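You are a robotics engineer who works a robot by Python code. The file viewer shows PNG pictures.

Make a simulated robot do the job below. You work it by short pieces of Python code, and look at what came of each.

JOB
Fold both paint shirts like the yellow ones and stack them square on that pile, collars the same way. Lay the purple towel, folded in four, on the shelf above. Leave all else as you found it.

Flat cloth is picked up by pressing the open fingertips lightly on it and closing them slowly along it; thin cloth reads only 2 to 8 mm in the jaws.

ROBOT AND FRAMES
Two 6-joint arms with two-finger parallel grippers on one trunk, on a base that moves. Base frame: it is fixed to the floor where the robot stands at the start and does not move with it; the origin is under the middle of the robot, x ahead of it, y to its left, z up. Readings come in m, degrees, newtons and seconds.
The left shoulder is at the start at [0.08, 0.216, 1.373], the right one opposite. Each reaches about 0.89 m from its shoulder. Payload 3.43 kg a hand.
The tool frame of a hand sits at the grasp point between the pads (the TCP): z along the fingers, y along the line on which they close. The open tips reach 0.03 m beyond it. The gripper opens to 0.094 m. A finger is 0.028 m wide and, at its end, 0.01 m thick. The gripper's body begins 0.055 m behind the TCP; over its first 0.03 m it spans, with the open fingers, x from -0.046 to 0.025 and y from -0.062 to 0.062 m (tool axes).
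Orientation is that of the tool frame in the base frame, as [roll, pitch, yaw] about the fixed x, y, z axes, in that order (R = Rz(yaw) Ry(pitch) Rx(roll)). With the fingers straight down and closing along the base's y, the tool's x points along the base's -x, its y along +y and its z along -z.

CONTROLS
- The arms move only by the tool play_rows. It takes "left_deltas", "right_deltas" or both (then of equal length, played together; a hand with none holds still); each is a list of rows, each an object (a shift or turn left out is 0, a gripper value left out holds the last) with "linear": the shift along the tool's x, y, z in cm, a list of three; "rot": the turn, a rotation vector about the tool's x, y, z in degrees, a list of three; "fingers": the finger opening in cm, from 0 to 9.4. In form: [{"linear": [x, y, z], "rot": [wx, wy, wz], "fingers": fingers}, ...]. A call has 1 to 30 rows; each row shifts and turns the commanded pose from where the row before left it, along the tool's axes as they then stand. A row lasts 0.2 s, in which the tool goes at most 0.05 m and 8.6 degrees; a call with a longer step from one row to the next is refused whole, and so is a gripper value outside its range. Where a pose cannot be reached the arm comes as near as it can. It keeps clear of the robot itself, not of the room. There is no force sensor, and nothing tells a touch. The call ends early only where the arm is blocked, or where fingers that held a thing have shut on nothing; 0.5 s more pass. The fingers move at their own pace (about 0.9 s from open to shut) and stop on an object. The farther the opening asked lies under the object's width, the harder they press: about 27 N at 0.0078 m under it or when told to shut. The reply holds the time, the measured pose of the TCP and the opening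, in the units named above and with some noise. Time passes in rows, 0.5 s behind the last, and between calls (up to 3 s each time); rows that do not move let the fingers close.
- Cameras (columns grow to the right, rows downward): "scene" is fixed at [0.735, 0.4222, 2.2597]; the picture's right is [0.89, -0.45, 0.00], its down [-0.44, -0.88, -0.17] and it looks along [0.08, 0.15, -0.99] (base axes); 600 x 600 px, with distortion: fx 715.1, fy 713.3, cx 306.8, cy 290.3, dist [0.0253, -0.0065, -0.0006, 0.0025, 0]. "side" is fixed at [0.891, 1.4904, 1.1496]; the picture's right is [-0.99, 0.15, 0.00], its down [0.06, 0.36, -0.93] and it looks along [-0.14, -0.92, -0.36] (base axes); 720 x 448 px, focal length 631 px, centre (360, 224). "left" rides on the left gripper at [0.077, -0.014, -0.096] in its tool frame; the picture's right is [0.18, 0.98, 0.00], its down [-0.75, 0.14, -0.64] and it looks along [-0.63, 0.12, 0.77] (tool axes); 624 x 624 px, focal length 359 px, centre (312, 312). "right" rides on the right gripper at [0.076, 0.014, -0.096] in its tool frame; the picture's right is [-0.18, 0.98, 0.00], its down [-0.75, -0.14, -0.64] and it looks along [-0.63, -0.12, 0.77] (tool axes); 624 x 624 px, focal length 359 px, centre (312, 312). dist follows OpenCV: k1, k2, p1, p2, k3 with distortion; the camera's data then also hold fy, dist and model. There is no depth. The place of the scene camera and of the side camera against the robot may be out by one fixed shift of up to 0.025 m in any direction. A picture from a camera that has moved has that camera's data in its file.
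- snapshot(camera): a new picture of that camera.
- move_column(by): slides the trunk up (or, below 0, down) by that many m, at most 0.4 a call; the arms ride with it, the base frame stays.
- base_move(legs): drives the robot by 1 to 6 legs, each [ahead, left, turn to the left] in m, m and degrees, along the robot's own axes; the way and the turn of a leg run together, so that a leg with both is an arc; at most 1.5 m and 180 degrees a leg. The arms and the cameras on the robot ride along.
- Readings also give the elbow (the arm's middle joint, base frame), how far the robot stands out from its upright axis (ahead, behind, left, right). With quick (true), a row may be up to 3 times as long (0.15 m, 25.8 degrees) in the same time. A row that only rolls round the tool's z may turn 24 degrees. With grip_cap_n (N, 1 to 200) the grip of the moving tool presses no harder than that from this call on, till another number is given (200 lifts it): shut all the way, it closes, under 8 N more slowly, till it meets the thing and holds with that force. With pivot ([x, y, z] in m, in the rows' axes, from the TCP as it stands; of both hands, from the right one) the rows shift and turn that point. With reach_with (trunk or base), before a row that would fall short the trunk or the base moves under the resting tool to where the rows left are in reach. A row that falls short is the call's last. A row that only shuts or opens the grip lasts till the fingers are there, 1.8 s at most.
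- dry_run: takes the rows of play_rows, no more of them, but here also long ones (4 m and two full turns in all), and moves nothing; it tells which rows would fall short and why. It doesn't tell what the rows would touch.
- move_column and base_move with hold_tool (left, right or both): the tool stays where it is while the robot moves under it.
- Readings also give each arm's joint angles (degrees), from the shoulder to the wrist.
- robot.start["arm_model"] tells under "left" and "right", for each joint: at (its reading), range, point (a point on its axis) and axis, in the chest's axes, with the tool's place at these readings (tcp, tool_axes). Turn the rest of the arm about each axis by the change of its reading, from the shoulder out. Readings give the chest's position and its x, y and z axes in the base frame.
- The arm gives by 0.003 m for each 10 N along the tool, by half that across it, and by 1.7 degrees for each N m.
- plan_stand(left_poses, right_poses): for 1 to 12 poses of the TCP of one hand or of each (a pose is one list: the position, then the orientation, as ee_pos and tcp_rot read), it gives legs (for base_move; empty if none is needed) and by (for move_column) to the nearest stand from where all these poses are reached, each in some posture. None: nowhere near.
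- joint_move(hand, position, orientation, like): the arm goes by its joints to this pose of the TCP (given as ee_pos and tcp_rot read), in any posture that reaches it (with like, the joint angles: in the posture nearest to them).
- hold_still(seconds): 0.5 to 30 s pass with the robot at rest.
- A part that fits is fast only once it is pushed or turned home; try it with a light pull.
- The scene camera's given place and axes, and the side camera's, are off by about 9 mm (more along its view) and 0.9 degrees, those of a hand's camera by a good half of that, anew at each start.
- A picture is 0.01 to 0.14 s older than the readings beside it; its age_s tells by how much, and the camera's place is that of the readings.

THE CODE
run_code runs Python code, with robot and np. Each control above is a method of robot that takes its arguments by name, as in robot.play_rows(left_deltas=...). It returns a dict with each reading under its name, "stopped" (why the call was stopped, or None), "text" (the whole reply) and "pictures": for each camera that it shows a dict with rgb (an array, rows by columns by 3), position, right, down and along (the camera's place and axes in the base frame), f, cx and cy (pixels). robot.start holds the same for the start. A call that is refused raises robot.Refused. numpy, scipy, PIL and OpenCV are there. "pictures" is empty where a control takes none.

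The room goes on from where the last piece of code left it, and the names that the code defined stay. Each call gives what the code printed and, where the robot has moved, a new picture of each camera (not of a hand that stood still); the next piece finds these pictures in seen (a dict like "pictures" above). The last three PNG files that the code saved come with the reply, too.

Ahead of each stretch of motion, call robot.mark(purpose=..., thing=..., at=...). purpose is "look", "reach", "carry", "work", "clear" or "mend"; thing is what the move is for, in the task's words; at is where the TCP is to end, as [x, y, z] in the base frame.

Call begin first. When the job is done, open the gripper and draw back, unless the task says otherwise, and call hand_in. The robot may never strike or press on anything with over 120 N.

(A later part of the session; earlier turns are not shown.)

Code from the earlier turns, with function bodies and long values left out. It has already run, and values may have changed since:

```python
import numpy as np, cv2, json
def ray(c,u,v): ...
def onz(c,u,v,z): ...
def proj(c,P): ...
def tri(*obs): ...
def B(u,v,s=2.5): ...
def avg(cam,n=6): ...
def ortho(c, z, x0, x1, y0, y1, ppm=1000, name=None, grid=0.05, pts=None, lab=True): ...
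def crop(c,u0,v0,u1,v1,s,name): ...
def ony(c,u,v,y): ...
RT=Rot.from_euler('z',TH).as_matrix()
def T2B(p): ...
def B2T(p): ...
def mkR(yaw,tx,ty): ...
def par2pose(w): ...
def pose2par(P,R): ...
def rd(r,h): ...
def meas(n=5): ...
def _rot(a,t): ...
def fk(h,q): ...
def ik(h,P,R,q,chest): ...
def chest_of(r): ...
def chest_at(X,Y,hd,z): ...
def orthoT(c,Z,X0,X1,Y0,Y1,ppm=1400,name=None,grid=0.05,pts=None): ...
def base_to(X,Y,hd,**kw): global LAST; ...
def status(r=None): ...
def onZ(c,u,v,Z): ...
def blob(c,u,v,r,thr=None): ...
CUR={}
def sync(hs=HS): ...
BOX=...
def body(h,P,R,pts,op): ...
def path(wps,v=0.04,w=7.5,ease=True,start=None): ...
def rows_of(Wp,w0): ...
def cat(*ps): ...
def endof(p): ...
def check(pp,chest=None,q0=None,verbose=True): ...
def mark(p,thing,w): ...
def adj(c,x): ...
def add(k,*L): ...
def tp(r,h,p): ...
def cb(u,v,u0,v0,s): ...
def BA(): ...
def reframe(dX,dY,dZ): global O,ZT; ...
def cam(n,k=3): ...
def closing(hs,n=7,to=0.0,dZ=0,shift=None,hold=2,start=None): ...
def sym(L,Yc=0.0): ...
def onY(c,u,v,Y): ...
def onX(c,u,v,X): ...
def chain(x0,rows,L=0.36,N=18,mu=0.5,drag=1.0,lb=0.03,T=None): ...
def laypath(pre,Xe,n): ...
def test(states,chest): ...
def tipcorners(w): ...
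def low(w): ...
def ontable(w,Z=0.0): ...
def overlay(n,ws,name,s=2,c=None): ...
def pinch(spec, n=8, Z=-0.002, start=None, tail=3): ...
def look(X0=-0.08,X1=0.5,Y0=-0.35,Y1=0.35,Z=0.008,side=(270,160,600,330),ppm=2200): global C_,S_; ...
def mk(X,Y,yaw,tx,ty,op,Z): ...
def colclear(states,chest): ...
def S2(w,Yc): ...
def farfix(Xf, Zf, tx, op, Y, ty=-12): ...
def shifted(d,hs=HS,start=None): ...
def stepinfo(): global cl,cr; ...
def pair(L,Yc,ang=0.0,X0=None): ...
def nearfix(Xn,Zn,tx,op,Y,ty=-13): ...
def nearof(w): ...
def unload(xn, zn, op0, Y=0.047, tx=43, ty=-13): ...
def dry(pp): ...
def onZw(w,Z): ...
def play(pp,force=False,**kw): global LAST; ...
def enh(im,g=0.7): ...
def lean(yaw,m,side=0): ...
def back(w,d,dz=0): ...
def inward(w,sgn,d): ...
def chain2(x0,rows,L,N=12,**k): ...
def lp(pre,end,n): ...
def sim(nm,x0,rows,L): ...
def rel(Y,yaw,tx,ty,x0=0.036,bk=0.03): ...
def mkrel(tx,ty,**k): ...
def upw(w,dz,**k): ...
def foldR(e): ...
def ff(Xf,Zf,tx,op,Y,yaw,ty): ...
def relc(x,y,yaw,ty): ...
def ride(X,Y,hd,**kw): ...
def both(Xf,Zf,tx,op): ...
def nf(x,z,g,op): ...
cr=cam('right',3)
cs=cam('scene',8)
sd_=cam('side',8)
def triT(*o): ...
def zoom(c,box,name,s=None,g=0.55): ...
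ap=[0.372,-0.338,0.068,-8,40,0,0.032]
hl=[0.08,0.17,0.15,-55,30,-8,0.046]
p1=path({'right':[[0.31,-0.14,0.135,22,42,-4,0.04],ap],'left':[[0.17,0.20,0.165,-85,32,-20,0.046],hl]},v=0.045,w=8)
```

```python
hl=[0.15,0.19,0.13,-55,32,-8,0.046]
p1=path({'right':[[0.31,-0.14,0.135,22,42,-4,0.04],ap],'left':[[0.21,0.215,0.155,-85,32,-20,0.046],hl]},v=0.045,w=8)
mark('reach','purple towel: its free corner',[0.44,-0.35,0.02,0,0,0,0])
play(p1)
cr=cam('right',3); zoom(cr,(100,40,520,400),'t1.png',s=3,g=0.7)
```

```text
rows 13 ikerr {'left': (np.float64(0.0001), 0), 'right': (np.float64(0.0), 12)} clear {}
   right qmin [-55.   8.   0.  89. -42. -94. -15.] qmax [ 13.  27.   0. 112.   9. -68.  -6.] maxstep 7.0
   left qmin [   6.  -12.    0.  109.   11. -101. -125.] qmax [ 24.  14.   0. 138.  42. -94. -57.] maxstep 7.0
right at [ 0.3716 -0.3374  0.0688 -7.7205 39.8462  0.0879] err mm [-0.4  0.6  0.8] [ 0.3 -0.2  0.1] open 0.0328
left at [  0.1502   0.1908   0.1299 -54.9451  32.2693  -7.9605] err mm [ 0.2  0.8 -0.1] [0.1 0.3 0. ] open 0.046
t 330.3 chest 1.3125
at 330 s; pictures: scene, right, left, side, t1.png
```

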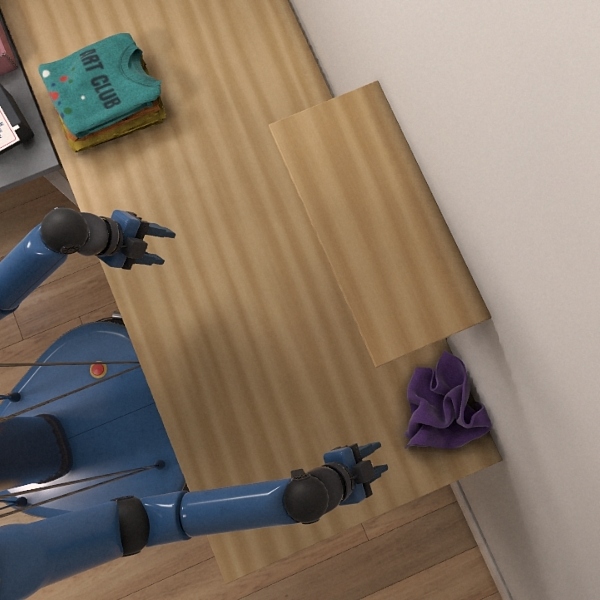

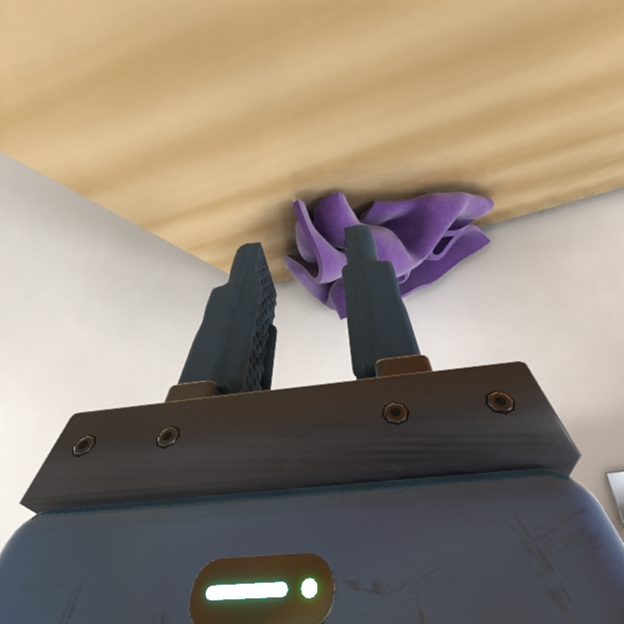

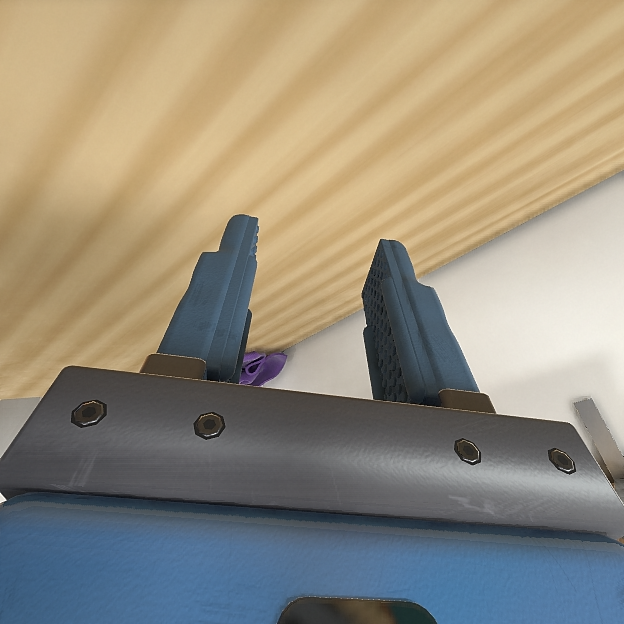

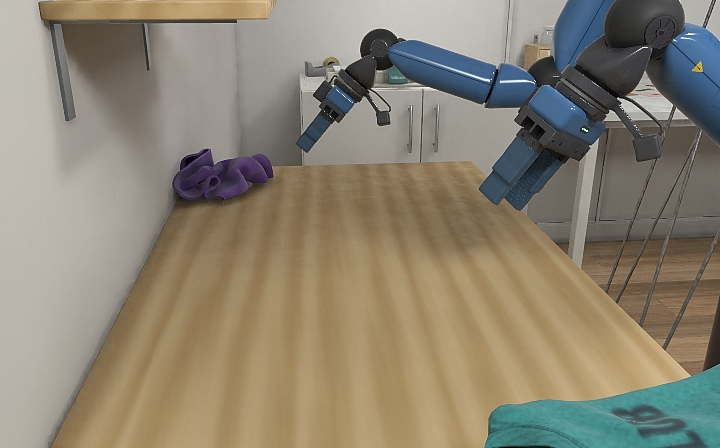

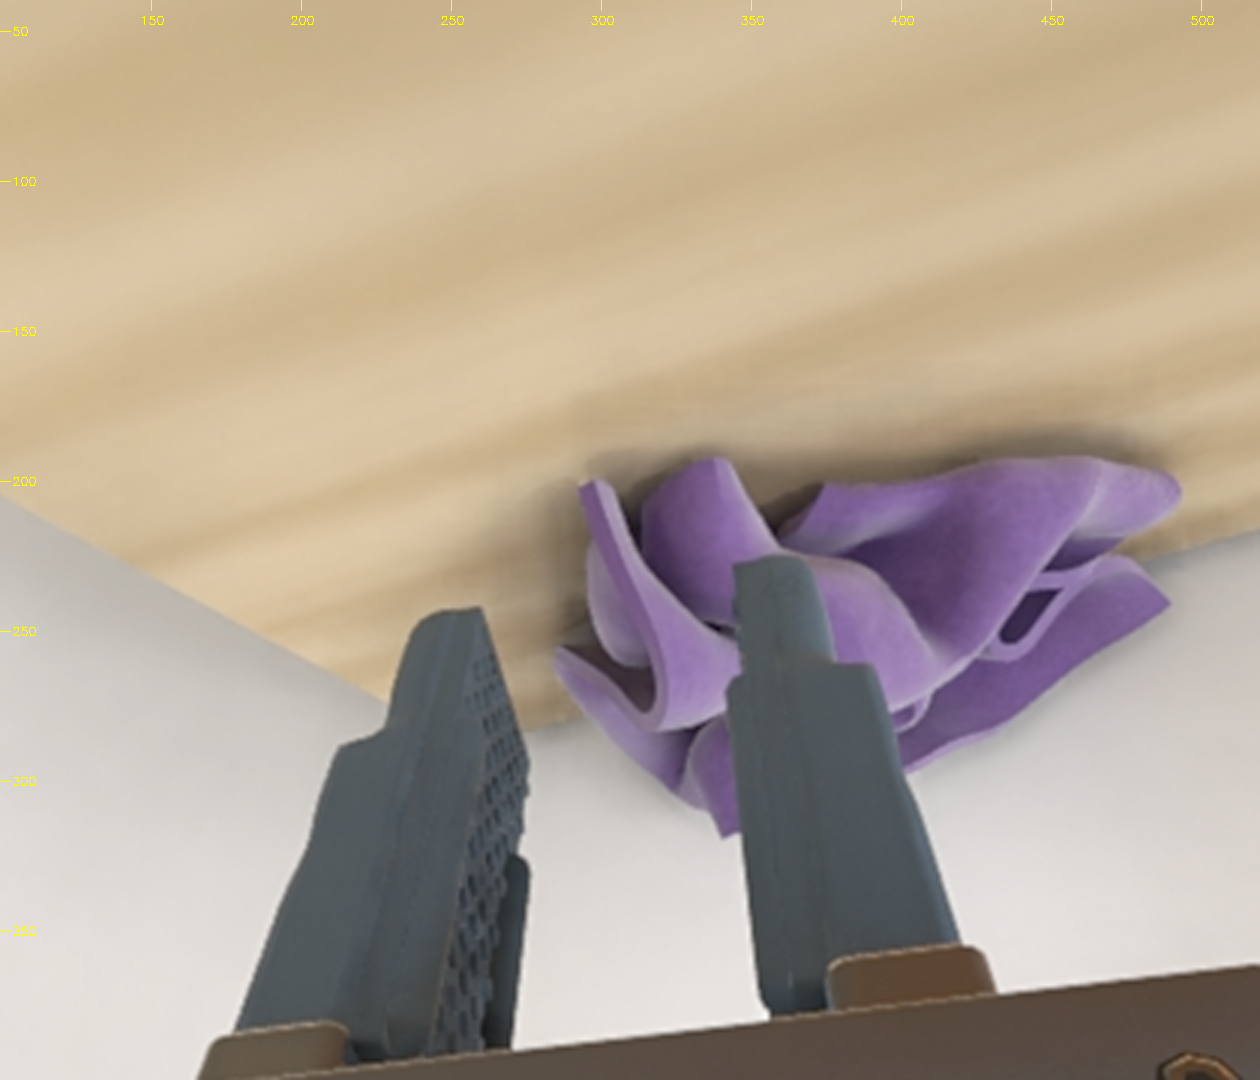

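```python
print('A',triT((cs,404.5,448),(sd_,273,177),(cr,296,200)))
for u,v in ((296,200),(303,222),(311,245),(318,268),(316,281)):
    print((u,v),[onX(cr,u,v,x).round(3) for x in (0.432,0.445,0.46)])
for u,v in ((273,177),(271,165),(266,157),(258,153),(250,156)): print('side',onY(sd_,u,v,-0.346).round(3))
print('A2',triT((cs,404.5,434),(sd_,267,181),(cr,338,193)), onZ(cr,314,210,0.005).round(3))
print('E',onZ(cr,374,201,0.002).round(3),'C',triT((cs,445,350.5),(cr,489,241)),'B',triT((cs,415,367.5),(cr,492,203)),'peak',triT((cs,457,421),(sd_,210,149),(cr,341,318)))
g=np.array([0.456,-0.350,0.017,-12,42,-10,0.022])
overlay('right',[g],'r.png',c=cr); overlay('side',[g],'s.png',c=sd_)
```

```text
A (array([ 0.4318, -0.3484,  0.0048]), [0.0016, 0.0016, 0.002])
(296, 200) [array([ 0.432, -0.347,  0.006]), array([ 0.445, -0.35 , -0.001]), array([ 0.46 , -0.352, -0.009])]
(303, 222) [array([ 0.432, -0.346,  0.022]), array([ 0.445, -0.348,  0.016]), array([ 0.46 , -0.351,  0.009])]
(311, 245) [array([ 0.432, -0.344,  0.038]), array([ 0.445, -0.346,  0.033]), array([ 0.46 , -0.349,  0.027])]
(318, 268) [array([ 0.432, -0.343,  0.053]), array([ 0.445, -0.345,  0.049]), array([ 0.46 , -0.347,  0.044])]
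(316, 281) [array([ 0.432, -0.346,  0.06 ]), array([ 0.445, -0.348,  0.057]), array([ 0.46 , -0.351,  0.052])]
side [ 0.431 -0.346  0.004]
side [ 0.434 -0.346  0.029]
side [ 0.443 -0.346  0.045]
side [ 0.458 -0.346  0.053]
side [ 0.473 -0.346  0.048]
A2 (array([ 0.4427, -0.3231,  0.004 ]), [0.0018, 0.0012, 0.0018]) [ 0.455 -0.341  0.005]
E [ 0.475 -0.3    0.002] C (array([ 0.5853, -0.2031,  0.0231]), [0.0006, 0.0006]) B (array([ 0.5172, -0.2119,  0.0125]), [0.0007, 0.0007]) peak (array([ 0.5439, -0.3434,  0.0653]), [0.0073, 0.0044, 0.0074])
at 330 s; pictures: r.png, s.png
```

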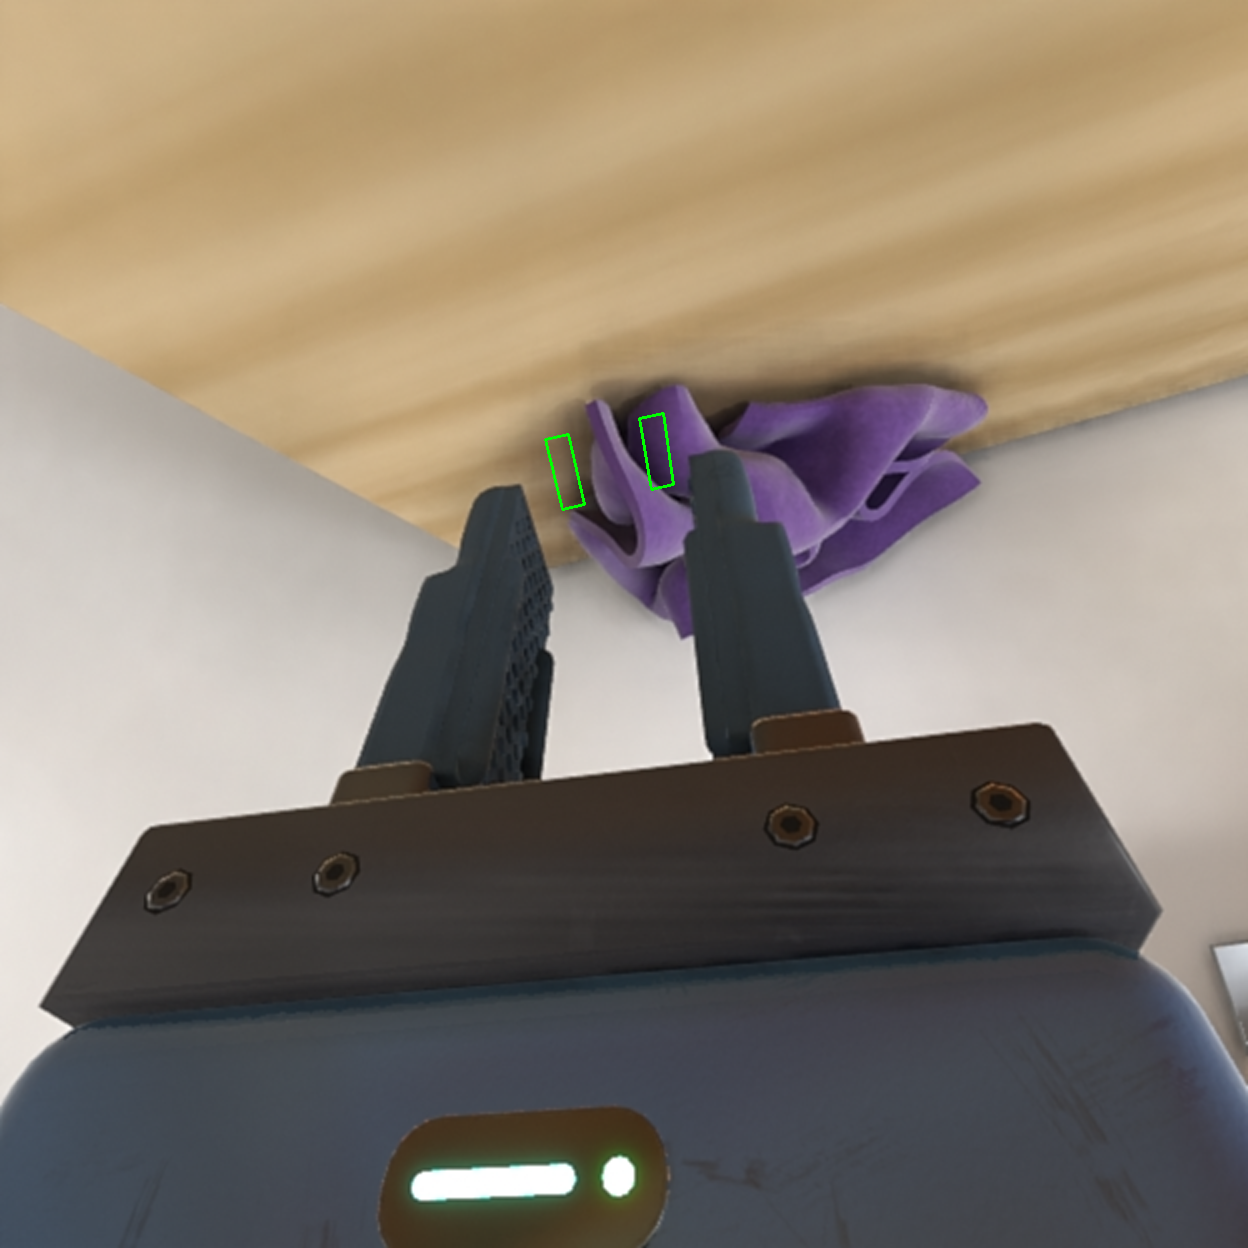

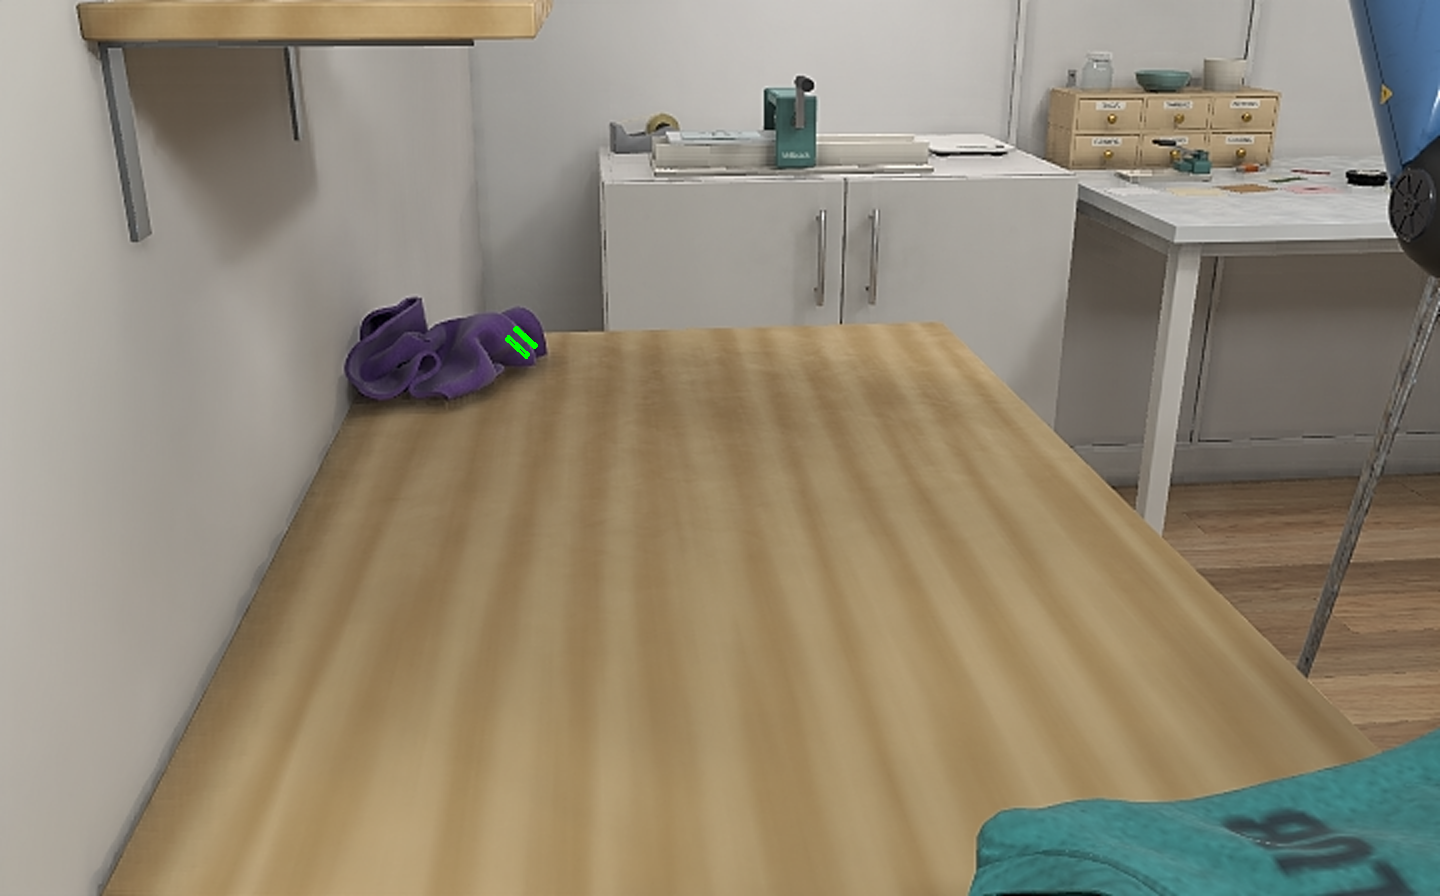

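```python
g=ontable(np.array([0.453,-0.3525,0.013,-10,47,-5,0.020]),0.0035); print(g)
d=-(RT.T@par2pose(g)[1][:,2]); pre=g.copy(); pre[:3]+=0.045*d; print(pre)
p1=path({'right':[pre,g]},v=[0.025,0.014])
c_=g.copy(); c_[6]=0
p2={'right':np.array([np.r_[g[:2],g[2]+0.00011*(i%2),g[3:6],o] for i,o in enumerate((0.01,0,0,0))])}
mark('reach','purple towel: its free corner',g)
play(cat(p1,p2))
cr=cam('right',2); zoom(cr,(150,100,520,380),'t1.png',s=3,g=0.7)
```

```text
[  0.453   -0.3525   0.014  -10.      47.      -5.       0.02  ]
[  0.4201  -0.349    0.0445 -10.      47.      -5.       0.02  ]
rows 11 ikerr {'left': (np.float64(0.0), 10), 'right': (np.float64(0.0001), 10)} clear {'table': (0.024, 'right', 10)}
   right qmin [ 11.  16.   0.  63.   6. -63.  -6.] qmax [ 13.  25.   0.  89.   8. -41.  -4.] maxstep 8.0
right at [ 0.4527 -0.3519  0.0142 -9.8624 46.972  -4.9878] err mm [-0.3  0.6  0.1] [ 0.1 -0.   0. ] open 0.0023
t 338.1 chest 1.3125
at 338 s; pictures: scene, right, side, t1.png
```

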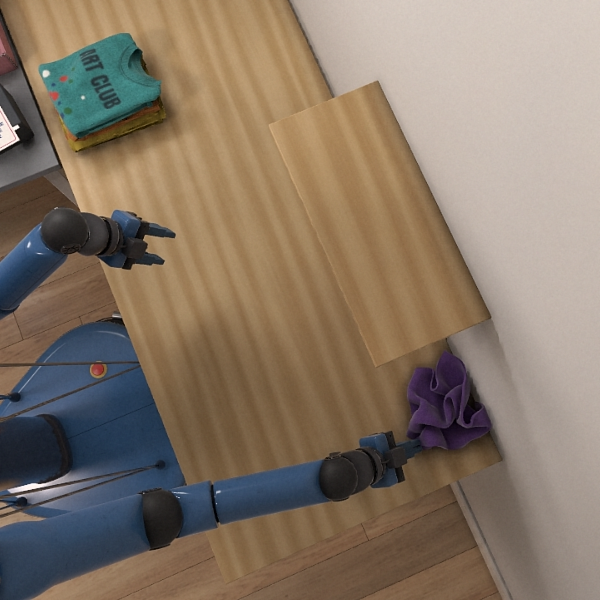

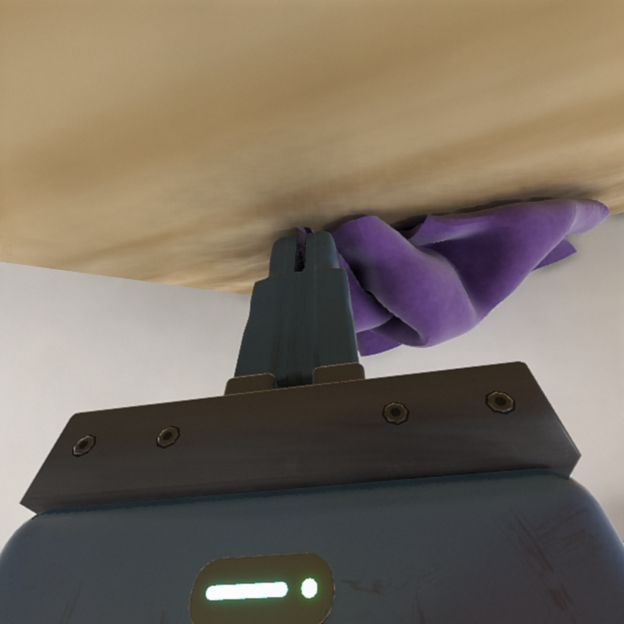

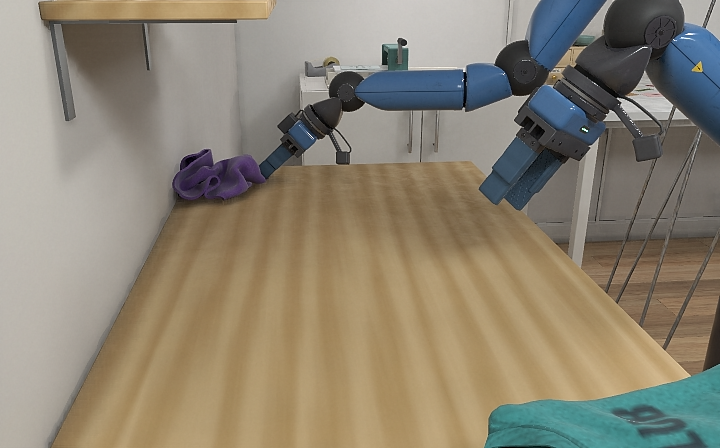

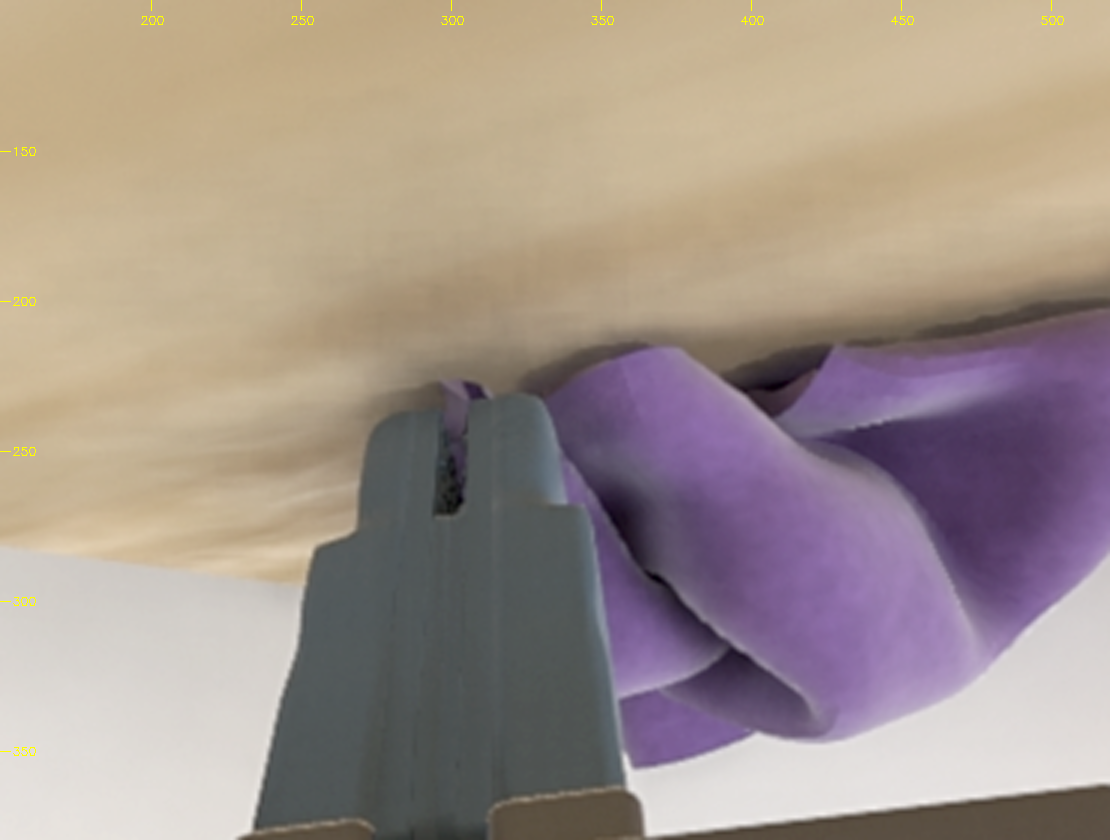

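```python
R_=[[0.425,-0.345,0.09,-5,45,-5,0],[0.37,-0.31,0.21,20,45,-8,0],[0.31,-0.22,0.32,55,52,-12,0],[0.295,-0.13,0.37,82,56,-14,0]]
p1=path({'right':R_},v=0.04)
mark('carry','purple towel: lift it by its corner',R_[-1])
play(p1); look(X0=0.0,X1=0.62,Y0=-0.45,Y1=0.2,Z=0.1,side=(230,0,520,260),ppm=1800)
```

```text
rows 16 ikerr {'left': (np.float64(0.0), 15), 'right': (np.float64(0.0), 15)} clear {'table': (0.044, 'right', 0)}
   right qmin [ -26.   18.    0.   68.  -33. -103.  -81.] qmax [ 11.  25.   0. 133.   6. -46.  -4.] maxstep 10.0
STOPPED time_s: 339.4
left_ee_pos: [0.621, 0.8385, 0.9352]
left_tcp_rot: [156.7, 24.4, 116.6]
left_opening: 0.046
left_joint angles: [5.7, -12.5, 0.0, 138.3, 10.5, -94.0, -56.7]
left_elbow: [0.235, 0.861, 0.951]
right_ee_pos: [0.8315, 0.3034, 0.9542]
right_tcp_rot: [-166.5, 43.8, -171.9]
right_opening: 0.0
right_joint angles: [9.4, 18.8, 0.0, 99.2, 1.5, -72.6, -15.5]
right_elbow: [0.398, 0.398, 0.982]
right joints allow a turn about the tool's z of: [180.0, -150.0]
trunk travel left (down, up): [-0.644, 0.196]
robot x, y, heading: [0.1841, 0.6532, -3.6]
stands out: [0.7, 0.35, 0.37, 0.38]
chest position: [0.1835, 0.6528, 1.3125]
chest axes: [[0.9981, -0.0624, 0.0005], [0.0624, 0.9981, -0.0004], [-0.0004, 0.0004, 1.0]]
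stopped in row 5 (right hand): the held thing left the tool; the commanded pose is now the measured one
Traceback (most recent call last):
  File "code120", line 4, in <module>
    play(p1); look(X0=0.0,X1=0.62,Y0=-0.45,Y1=0.2,Z=0.1,side=(230,0,520,260),ppm=1800)
    ~~~~^^^^
  File "code52", line 13, in play
    if LAST['stopped'] or 'out of reach' in LAST['text']: print('STOPPED',LAST['text']); sync(list(pp)); raise RuntimeError('stopped')
                                                                                                         ^^^^^^^^^^^^^^^^^^^^^^^^^^^^^
RuntimeError: stopped
at 339 s; pictures: scene, right, side
```

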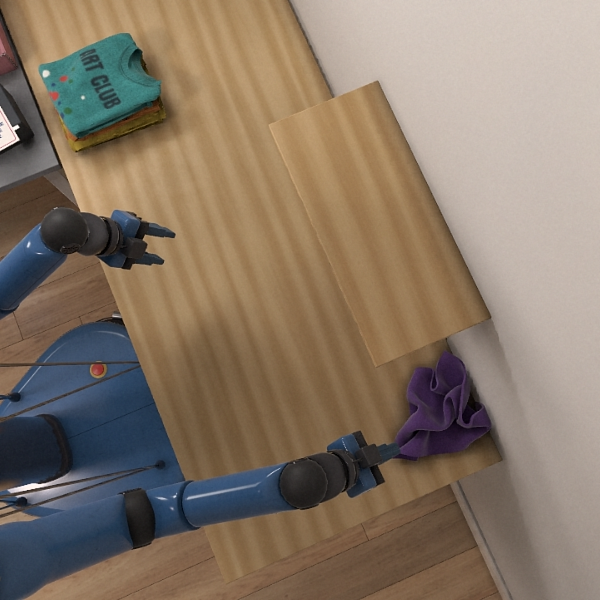

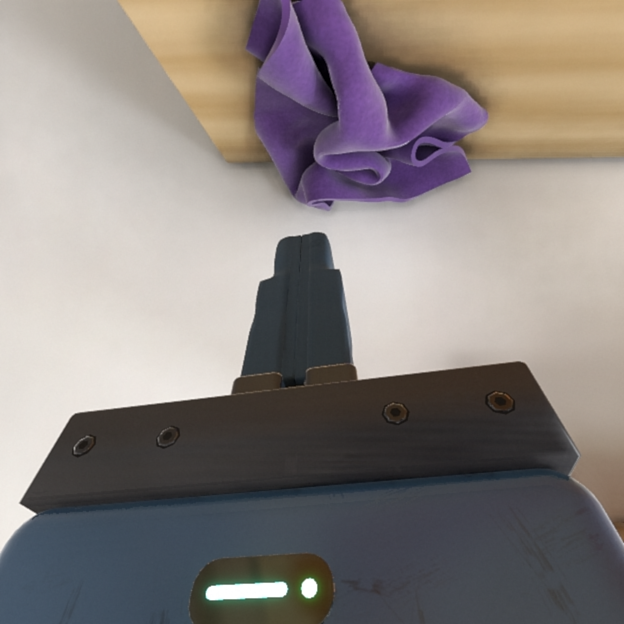

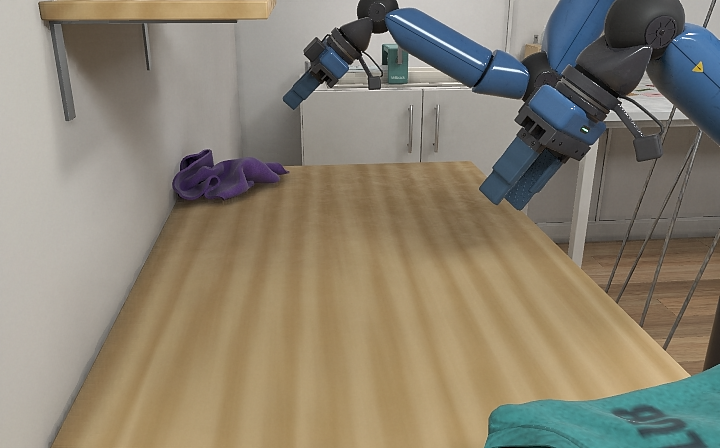

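```python
status(); print(CUR)
cs=cam('scene',8); sd_=cam('side',8); cr=cam('right',4)
zoom(cs,(380,335,510,475),'t1.png',s=9); zoom(sd_,(160,135,300,215),'t2.png',s=10); zoom(cr,(225,0,505,225),'t3.png',s=5,g=0.8)
```

```text
left [  0.1498   0.1909   0.1301 -55.0451  32.2553  -8.0168] open 0.046 q [5.7, -12.5, 0.0, 138.3, 10.5, -94.0, -56.7]
right [ 0.3955 -0.3303  0.1531  5.9019 45.0088 -6.1492] open 0.0 q [9.4, 18.8, 0.0, 99.2, 1.5, -72.6, -15.5]
t 339.4 base T [-0.2919 -0.0149] -0.35 chest z 1.3125 stopped stopped in row 5 (right hand): the held thing left the tool; the commanded pose is now the measured one
{'left': array([  0.15 ,   0.19 ,   0.13 , -55.   ,  32.   ,  -8.   ,   0.046]), 'right': array([ 0.3955, -0.3303,  0.1531,  5.9019, 45.0088, -6.1492,  0.    ])}
at 339 s; pictures: t1.png, t2.png, t3.png
```

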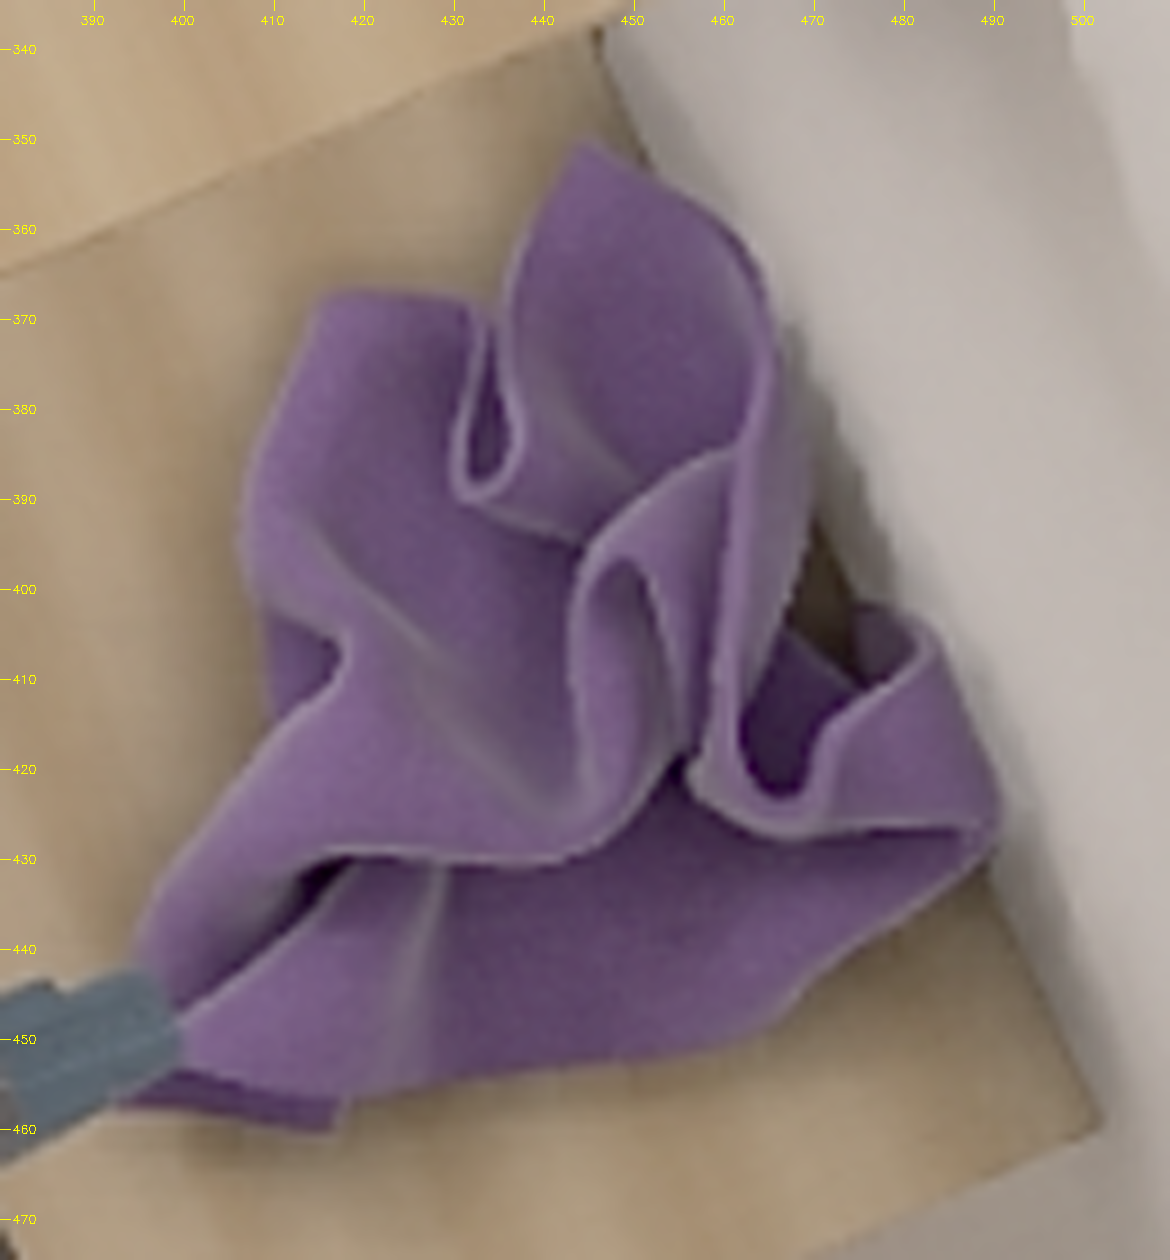

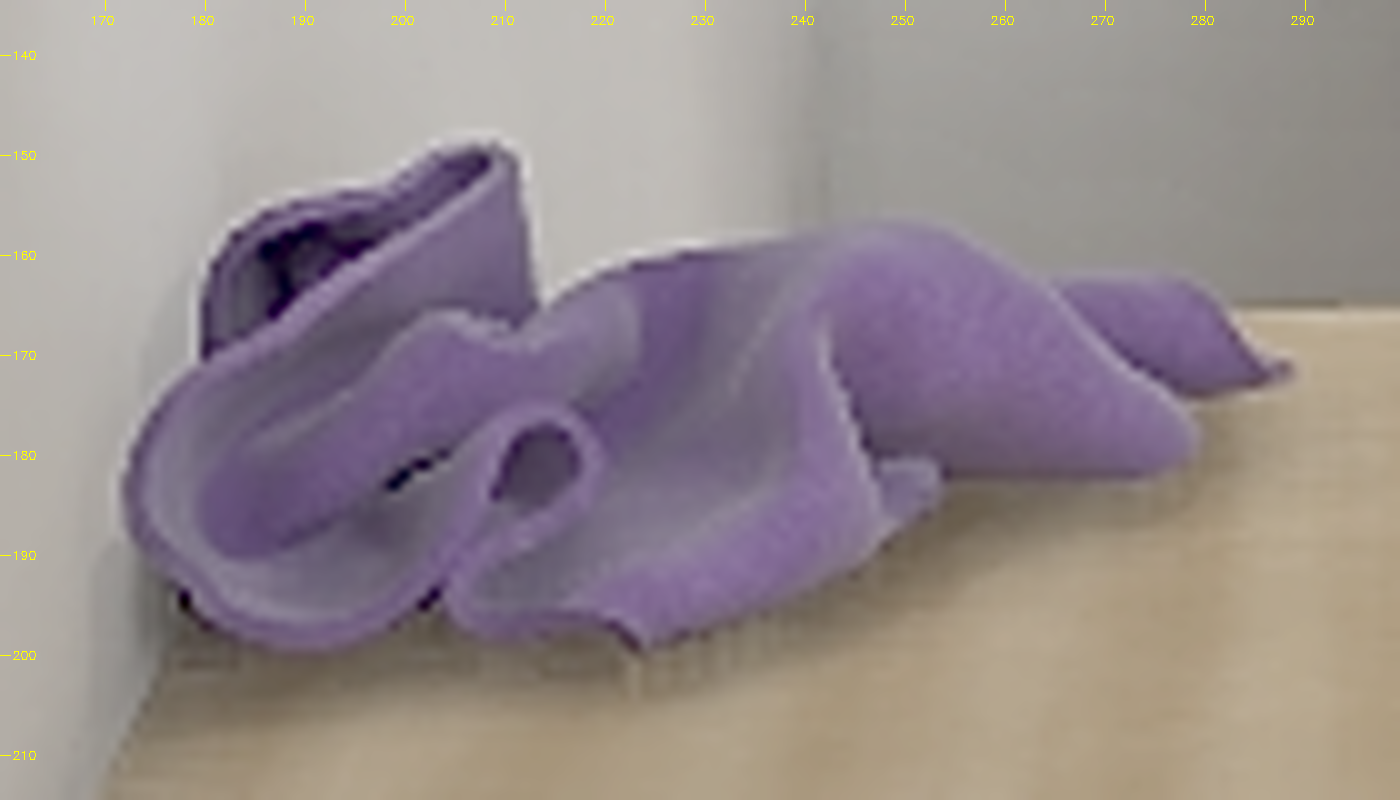

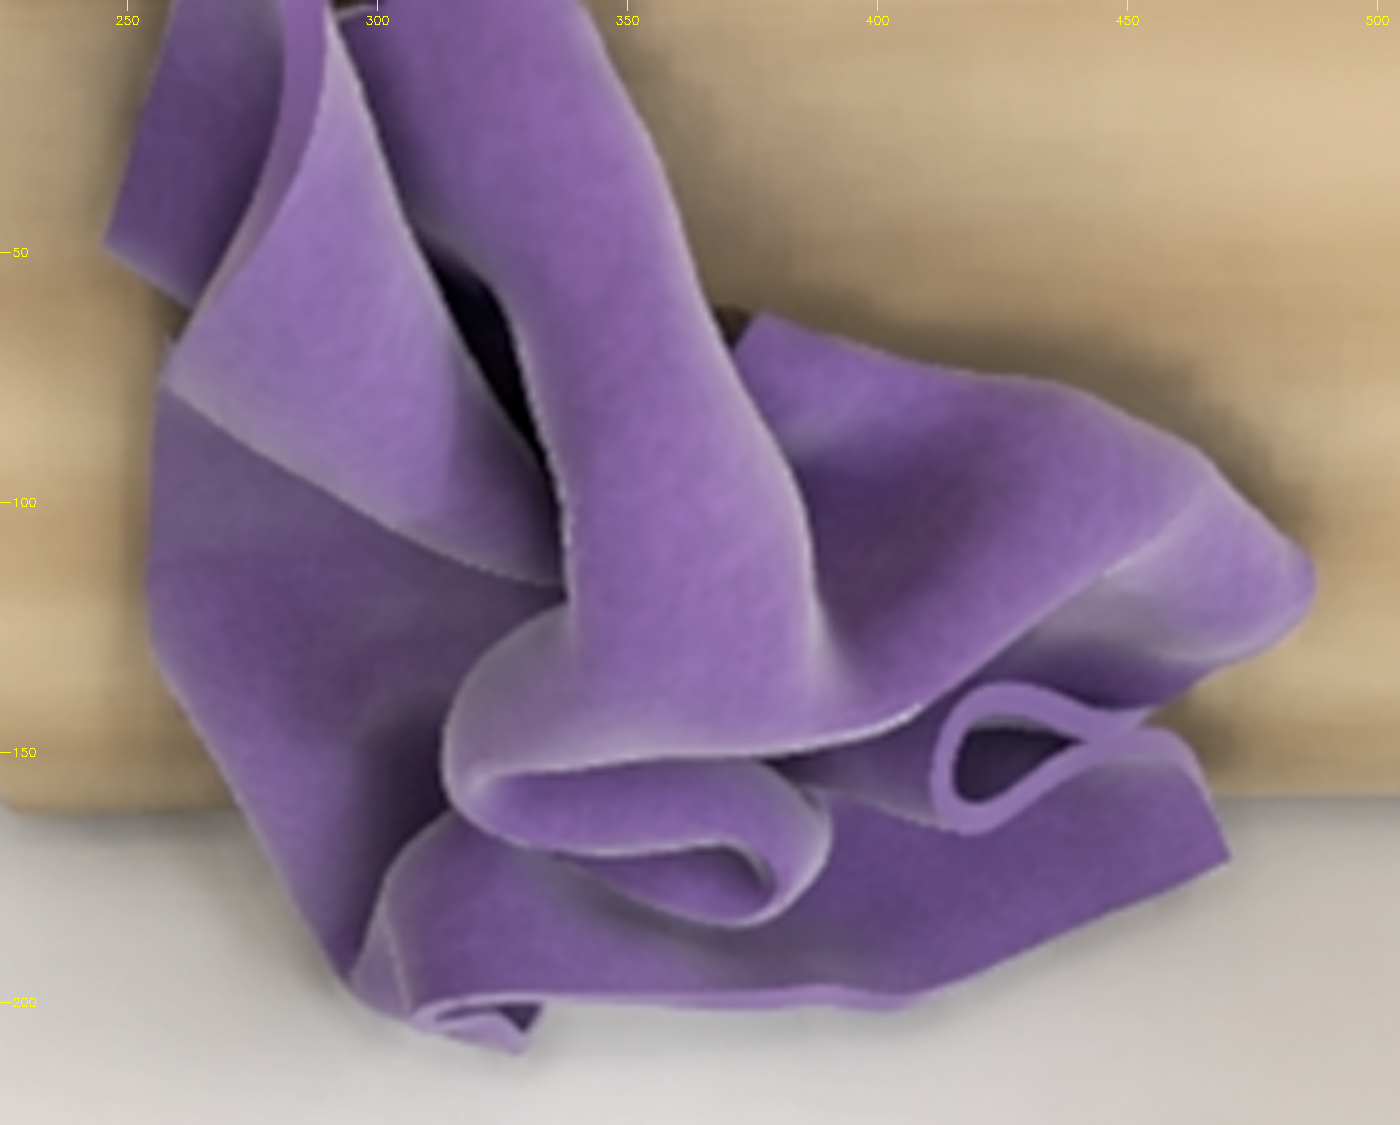

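```python
F=onZ(cs,416.5,460.3,0.004); print('F',F.round(4),triT((cs,416.5,460.3),(cr,245.5,48)), 'edge',onZ(cs,393,457,0.004).round(3))
hv=[0.425,-0.398,0.065,10,24,4,0.045]
p1=path({'right':[hv]},v=0.03)
mark('mend','purple towel: grip anew at the true corner',[F[0],F[1],0.005,0,0,0,0])
play(p1); cr=cam('right',4); zoom(cr,(180,0,560,300),'t3.png',s=4,g=0.8)
```

```text
F [ 0.4437 -0.3814  0.004 ] (array([ 0.4429, -0.3787,  0.0142]), [0.0015, 0.0015]) edge [ 0.403 -0.357  0.004]
rows 5 ikerr {'left': (np.float64(0.0), 4), 'right': (np.float64(0.0), 4)} clear {}
   right qmin [ 11.  21.   0.  60.   3. -77. -29.] qmax [ 18.  38.   0.  96.  11. -74. -17.] maxstep 12.0
right at [ 0.4255 -0.3988  0.0647 10.0066 24.16    4.0724] err mm [ 0.5 -0.8 -0.3] [0.  0.2 0.1] open 0.0445
t 341.0 chest 1.3125
at 341 s; pictures: scene, right, side, t3.png
```

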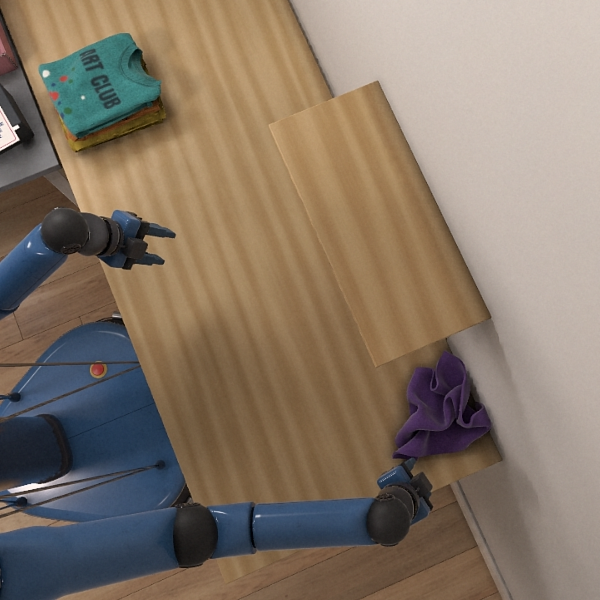

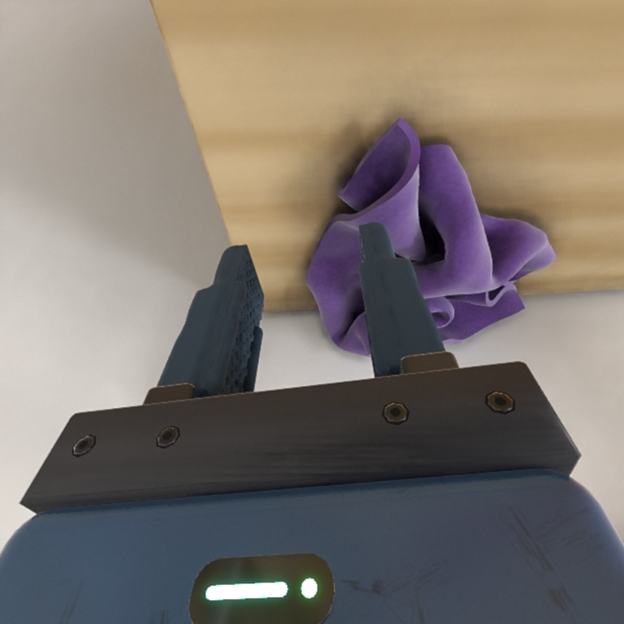

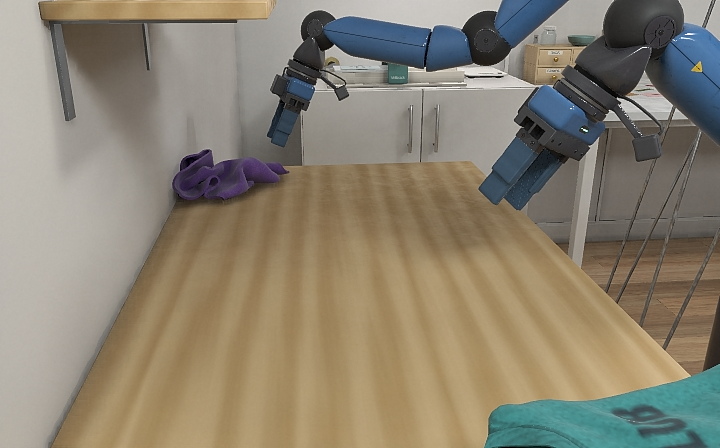

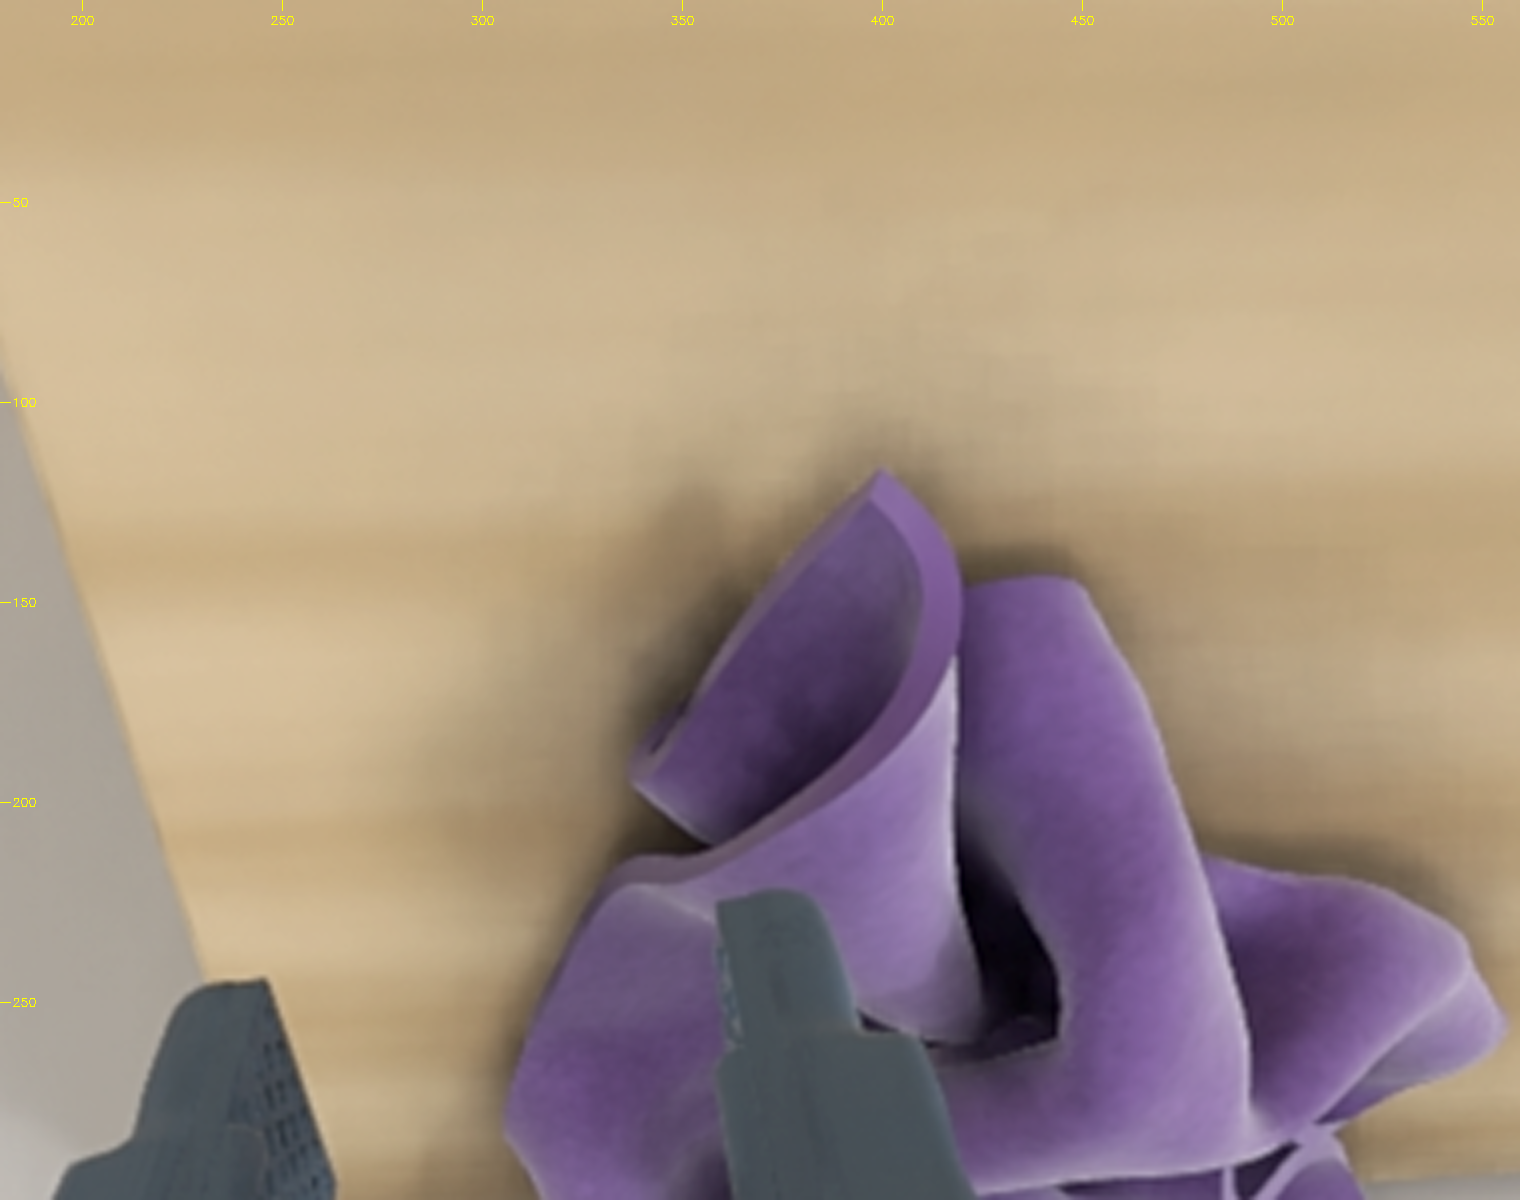

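```python
cs=cam('scene',8); zoom(cs,(380,415,450,475),'t1.png',s=16)
print('A',triT((cr,399,121),(sd_,288,171.5)),triT((cr,399,121),(cs,393.5,457)))
print('F',triT((cr,338,195),(cs,416.5,460.3)))
def match(c1,uv,c2,poly):
    poly=np.array(poly,float); best=None
    for a,b in zip(poly[:-1],poly[1:]):
        for t in np.linspace(0,1,30):
            q=a+(b-a)*t; p,e=tri((c1,*uv),(c2,*q))
            if best is None or e[0]<best[1]: best=(B2T(p).round(4),e[0],q.round(1))
    return best
for uv in ((412,133),(416,152),(408,177),(388,196),(357,215),(335,218)):
    print(uv,match(cr,uv,cs,[(393.5,457),(396,452),(401,453),(410,455.5),(418,456.5),(430,454.5)]),match(cr,uv,sd_,[(288,171.5),(285.5,171),(281,165),(277,162.5),(266,162.5)]))
print('ridge tip',triT((cr,447,146),(sd_,279,178)),onZ(cr,421,148,0.005).round(3))
```

```text
A (array([ 0.4011, -0.3555,  0.0117]), [0.0001, 0.0001]) (array([ 0.4027, -0.3559,  0.0104]), [0.0012, 0.0012])
F (array([ 0.4425, -0.3796,  0.0126]), [0.0008, 0.0008])
(412, 133) (array([ 0.411 , -0.3485,  0.0086]), 0.002, array([396., 452.])) (array([ 0.405 , -0.3493,  0.0144]), 0.0, array([286. , 171.1]))
(416, 152) (array([ 0.4095, -0.3487,  0.0217]), 0.001, array([395.7, 452.5])) (array([ 0.4097, -0.3475,  0.0208]), 0.0, array([283.5, 168.3]))
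(408, 177) (array([ 0.4152, -0.3514,  0.0297]), 0.0, array([398.9, 452.6])) (array([ 0.4165, -0.3508,  0.0283]), 0.0, array([279.9, 164.3]))
(388, 196) (array([ 0.4249, -0.3586,  0.031 ]), 0.0, array([405. , 454.1])) (array([ 0.426 , -0.3583,  0.0301]), 0.0, array([275.1, 162.5]))
(357, 215) (array([ 0.4422, -0.3705,  0.0266]), 0.0, array([415.2, 456.2])) (array([ 0.4415, -0.3707,  0.0271]), 0.0001, array([267.5, 162.5]))
(335, 218) (array([ 0.4636, -0.3787,  0.0098]), 0.0, array([425.4, 455.3])) (array([ 0.4453, -0.3814,  0.0246]), 0.0005, array([266. , 162.5]))
ridge tip (array([ 0.4187, -0.3271,  0.0073]), [0.0, 0.0]) [ 0.421 -0.339  0.005]
at 341 s; pictures: t1.png
```

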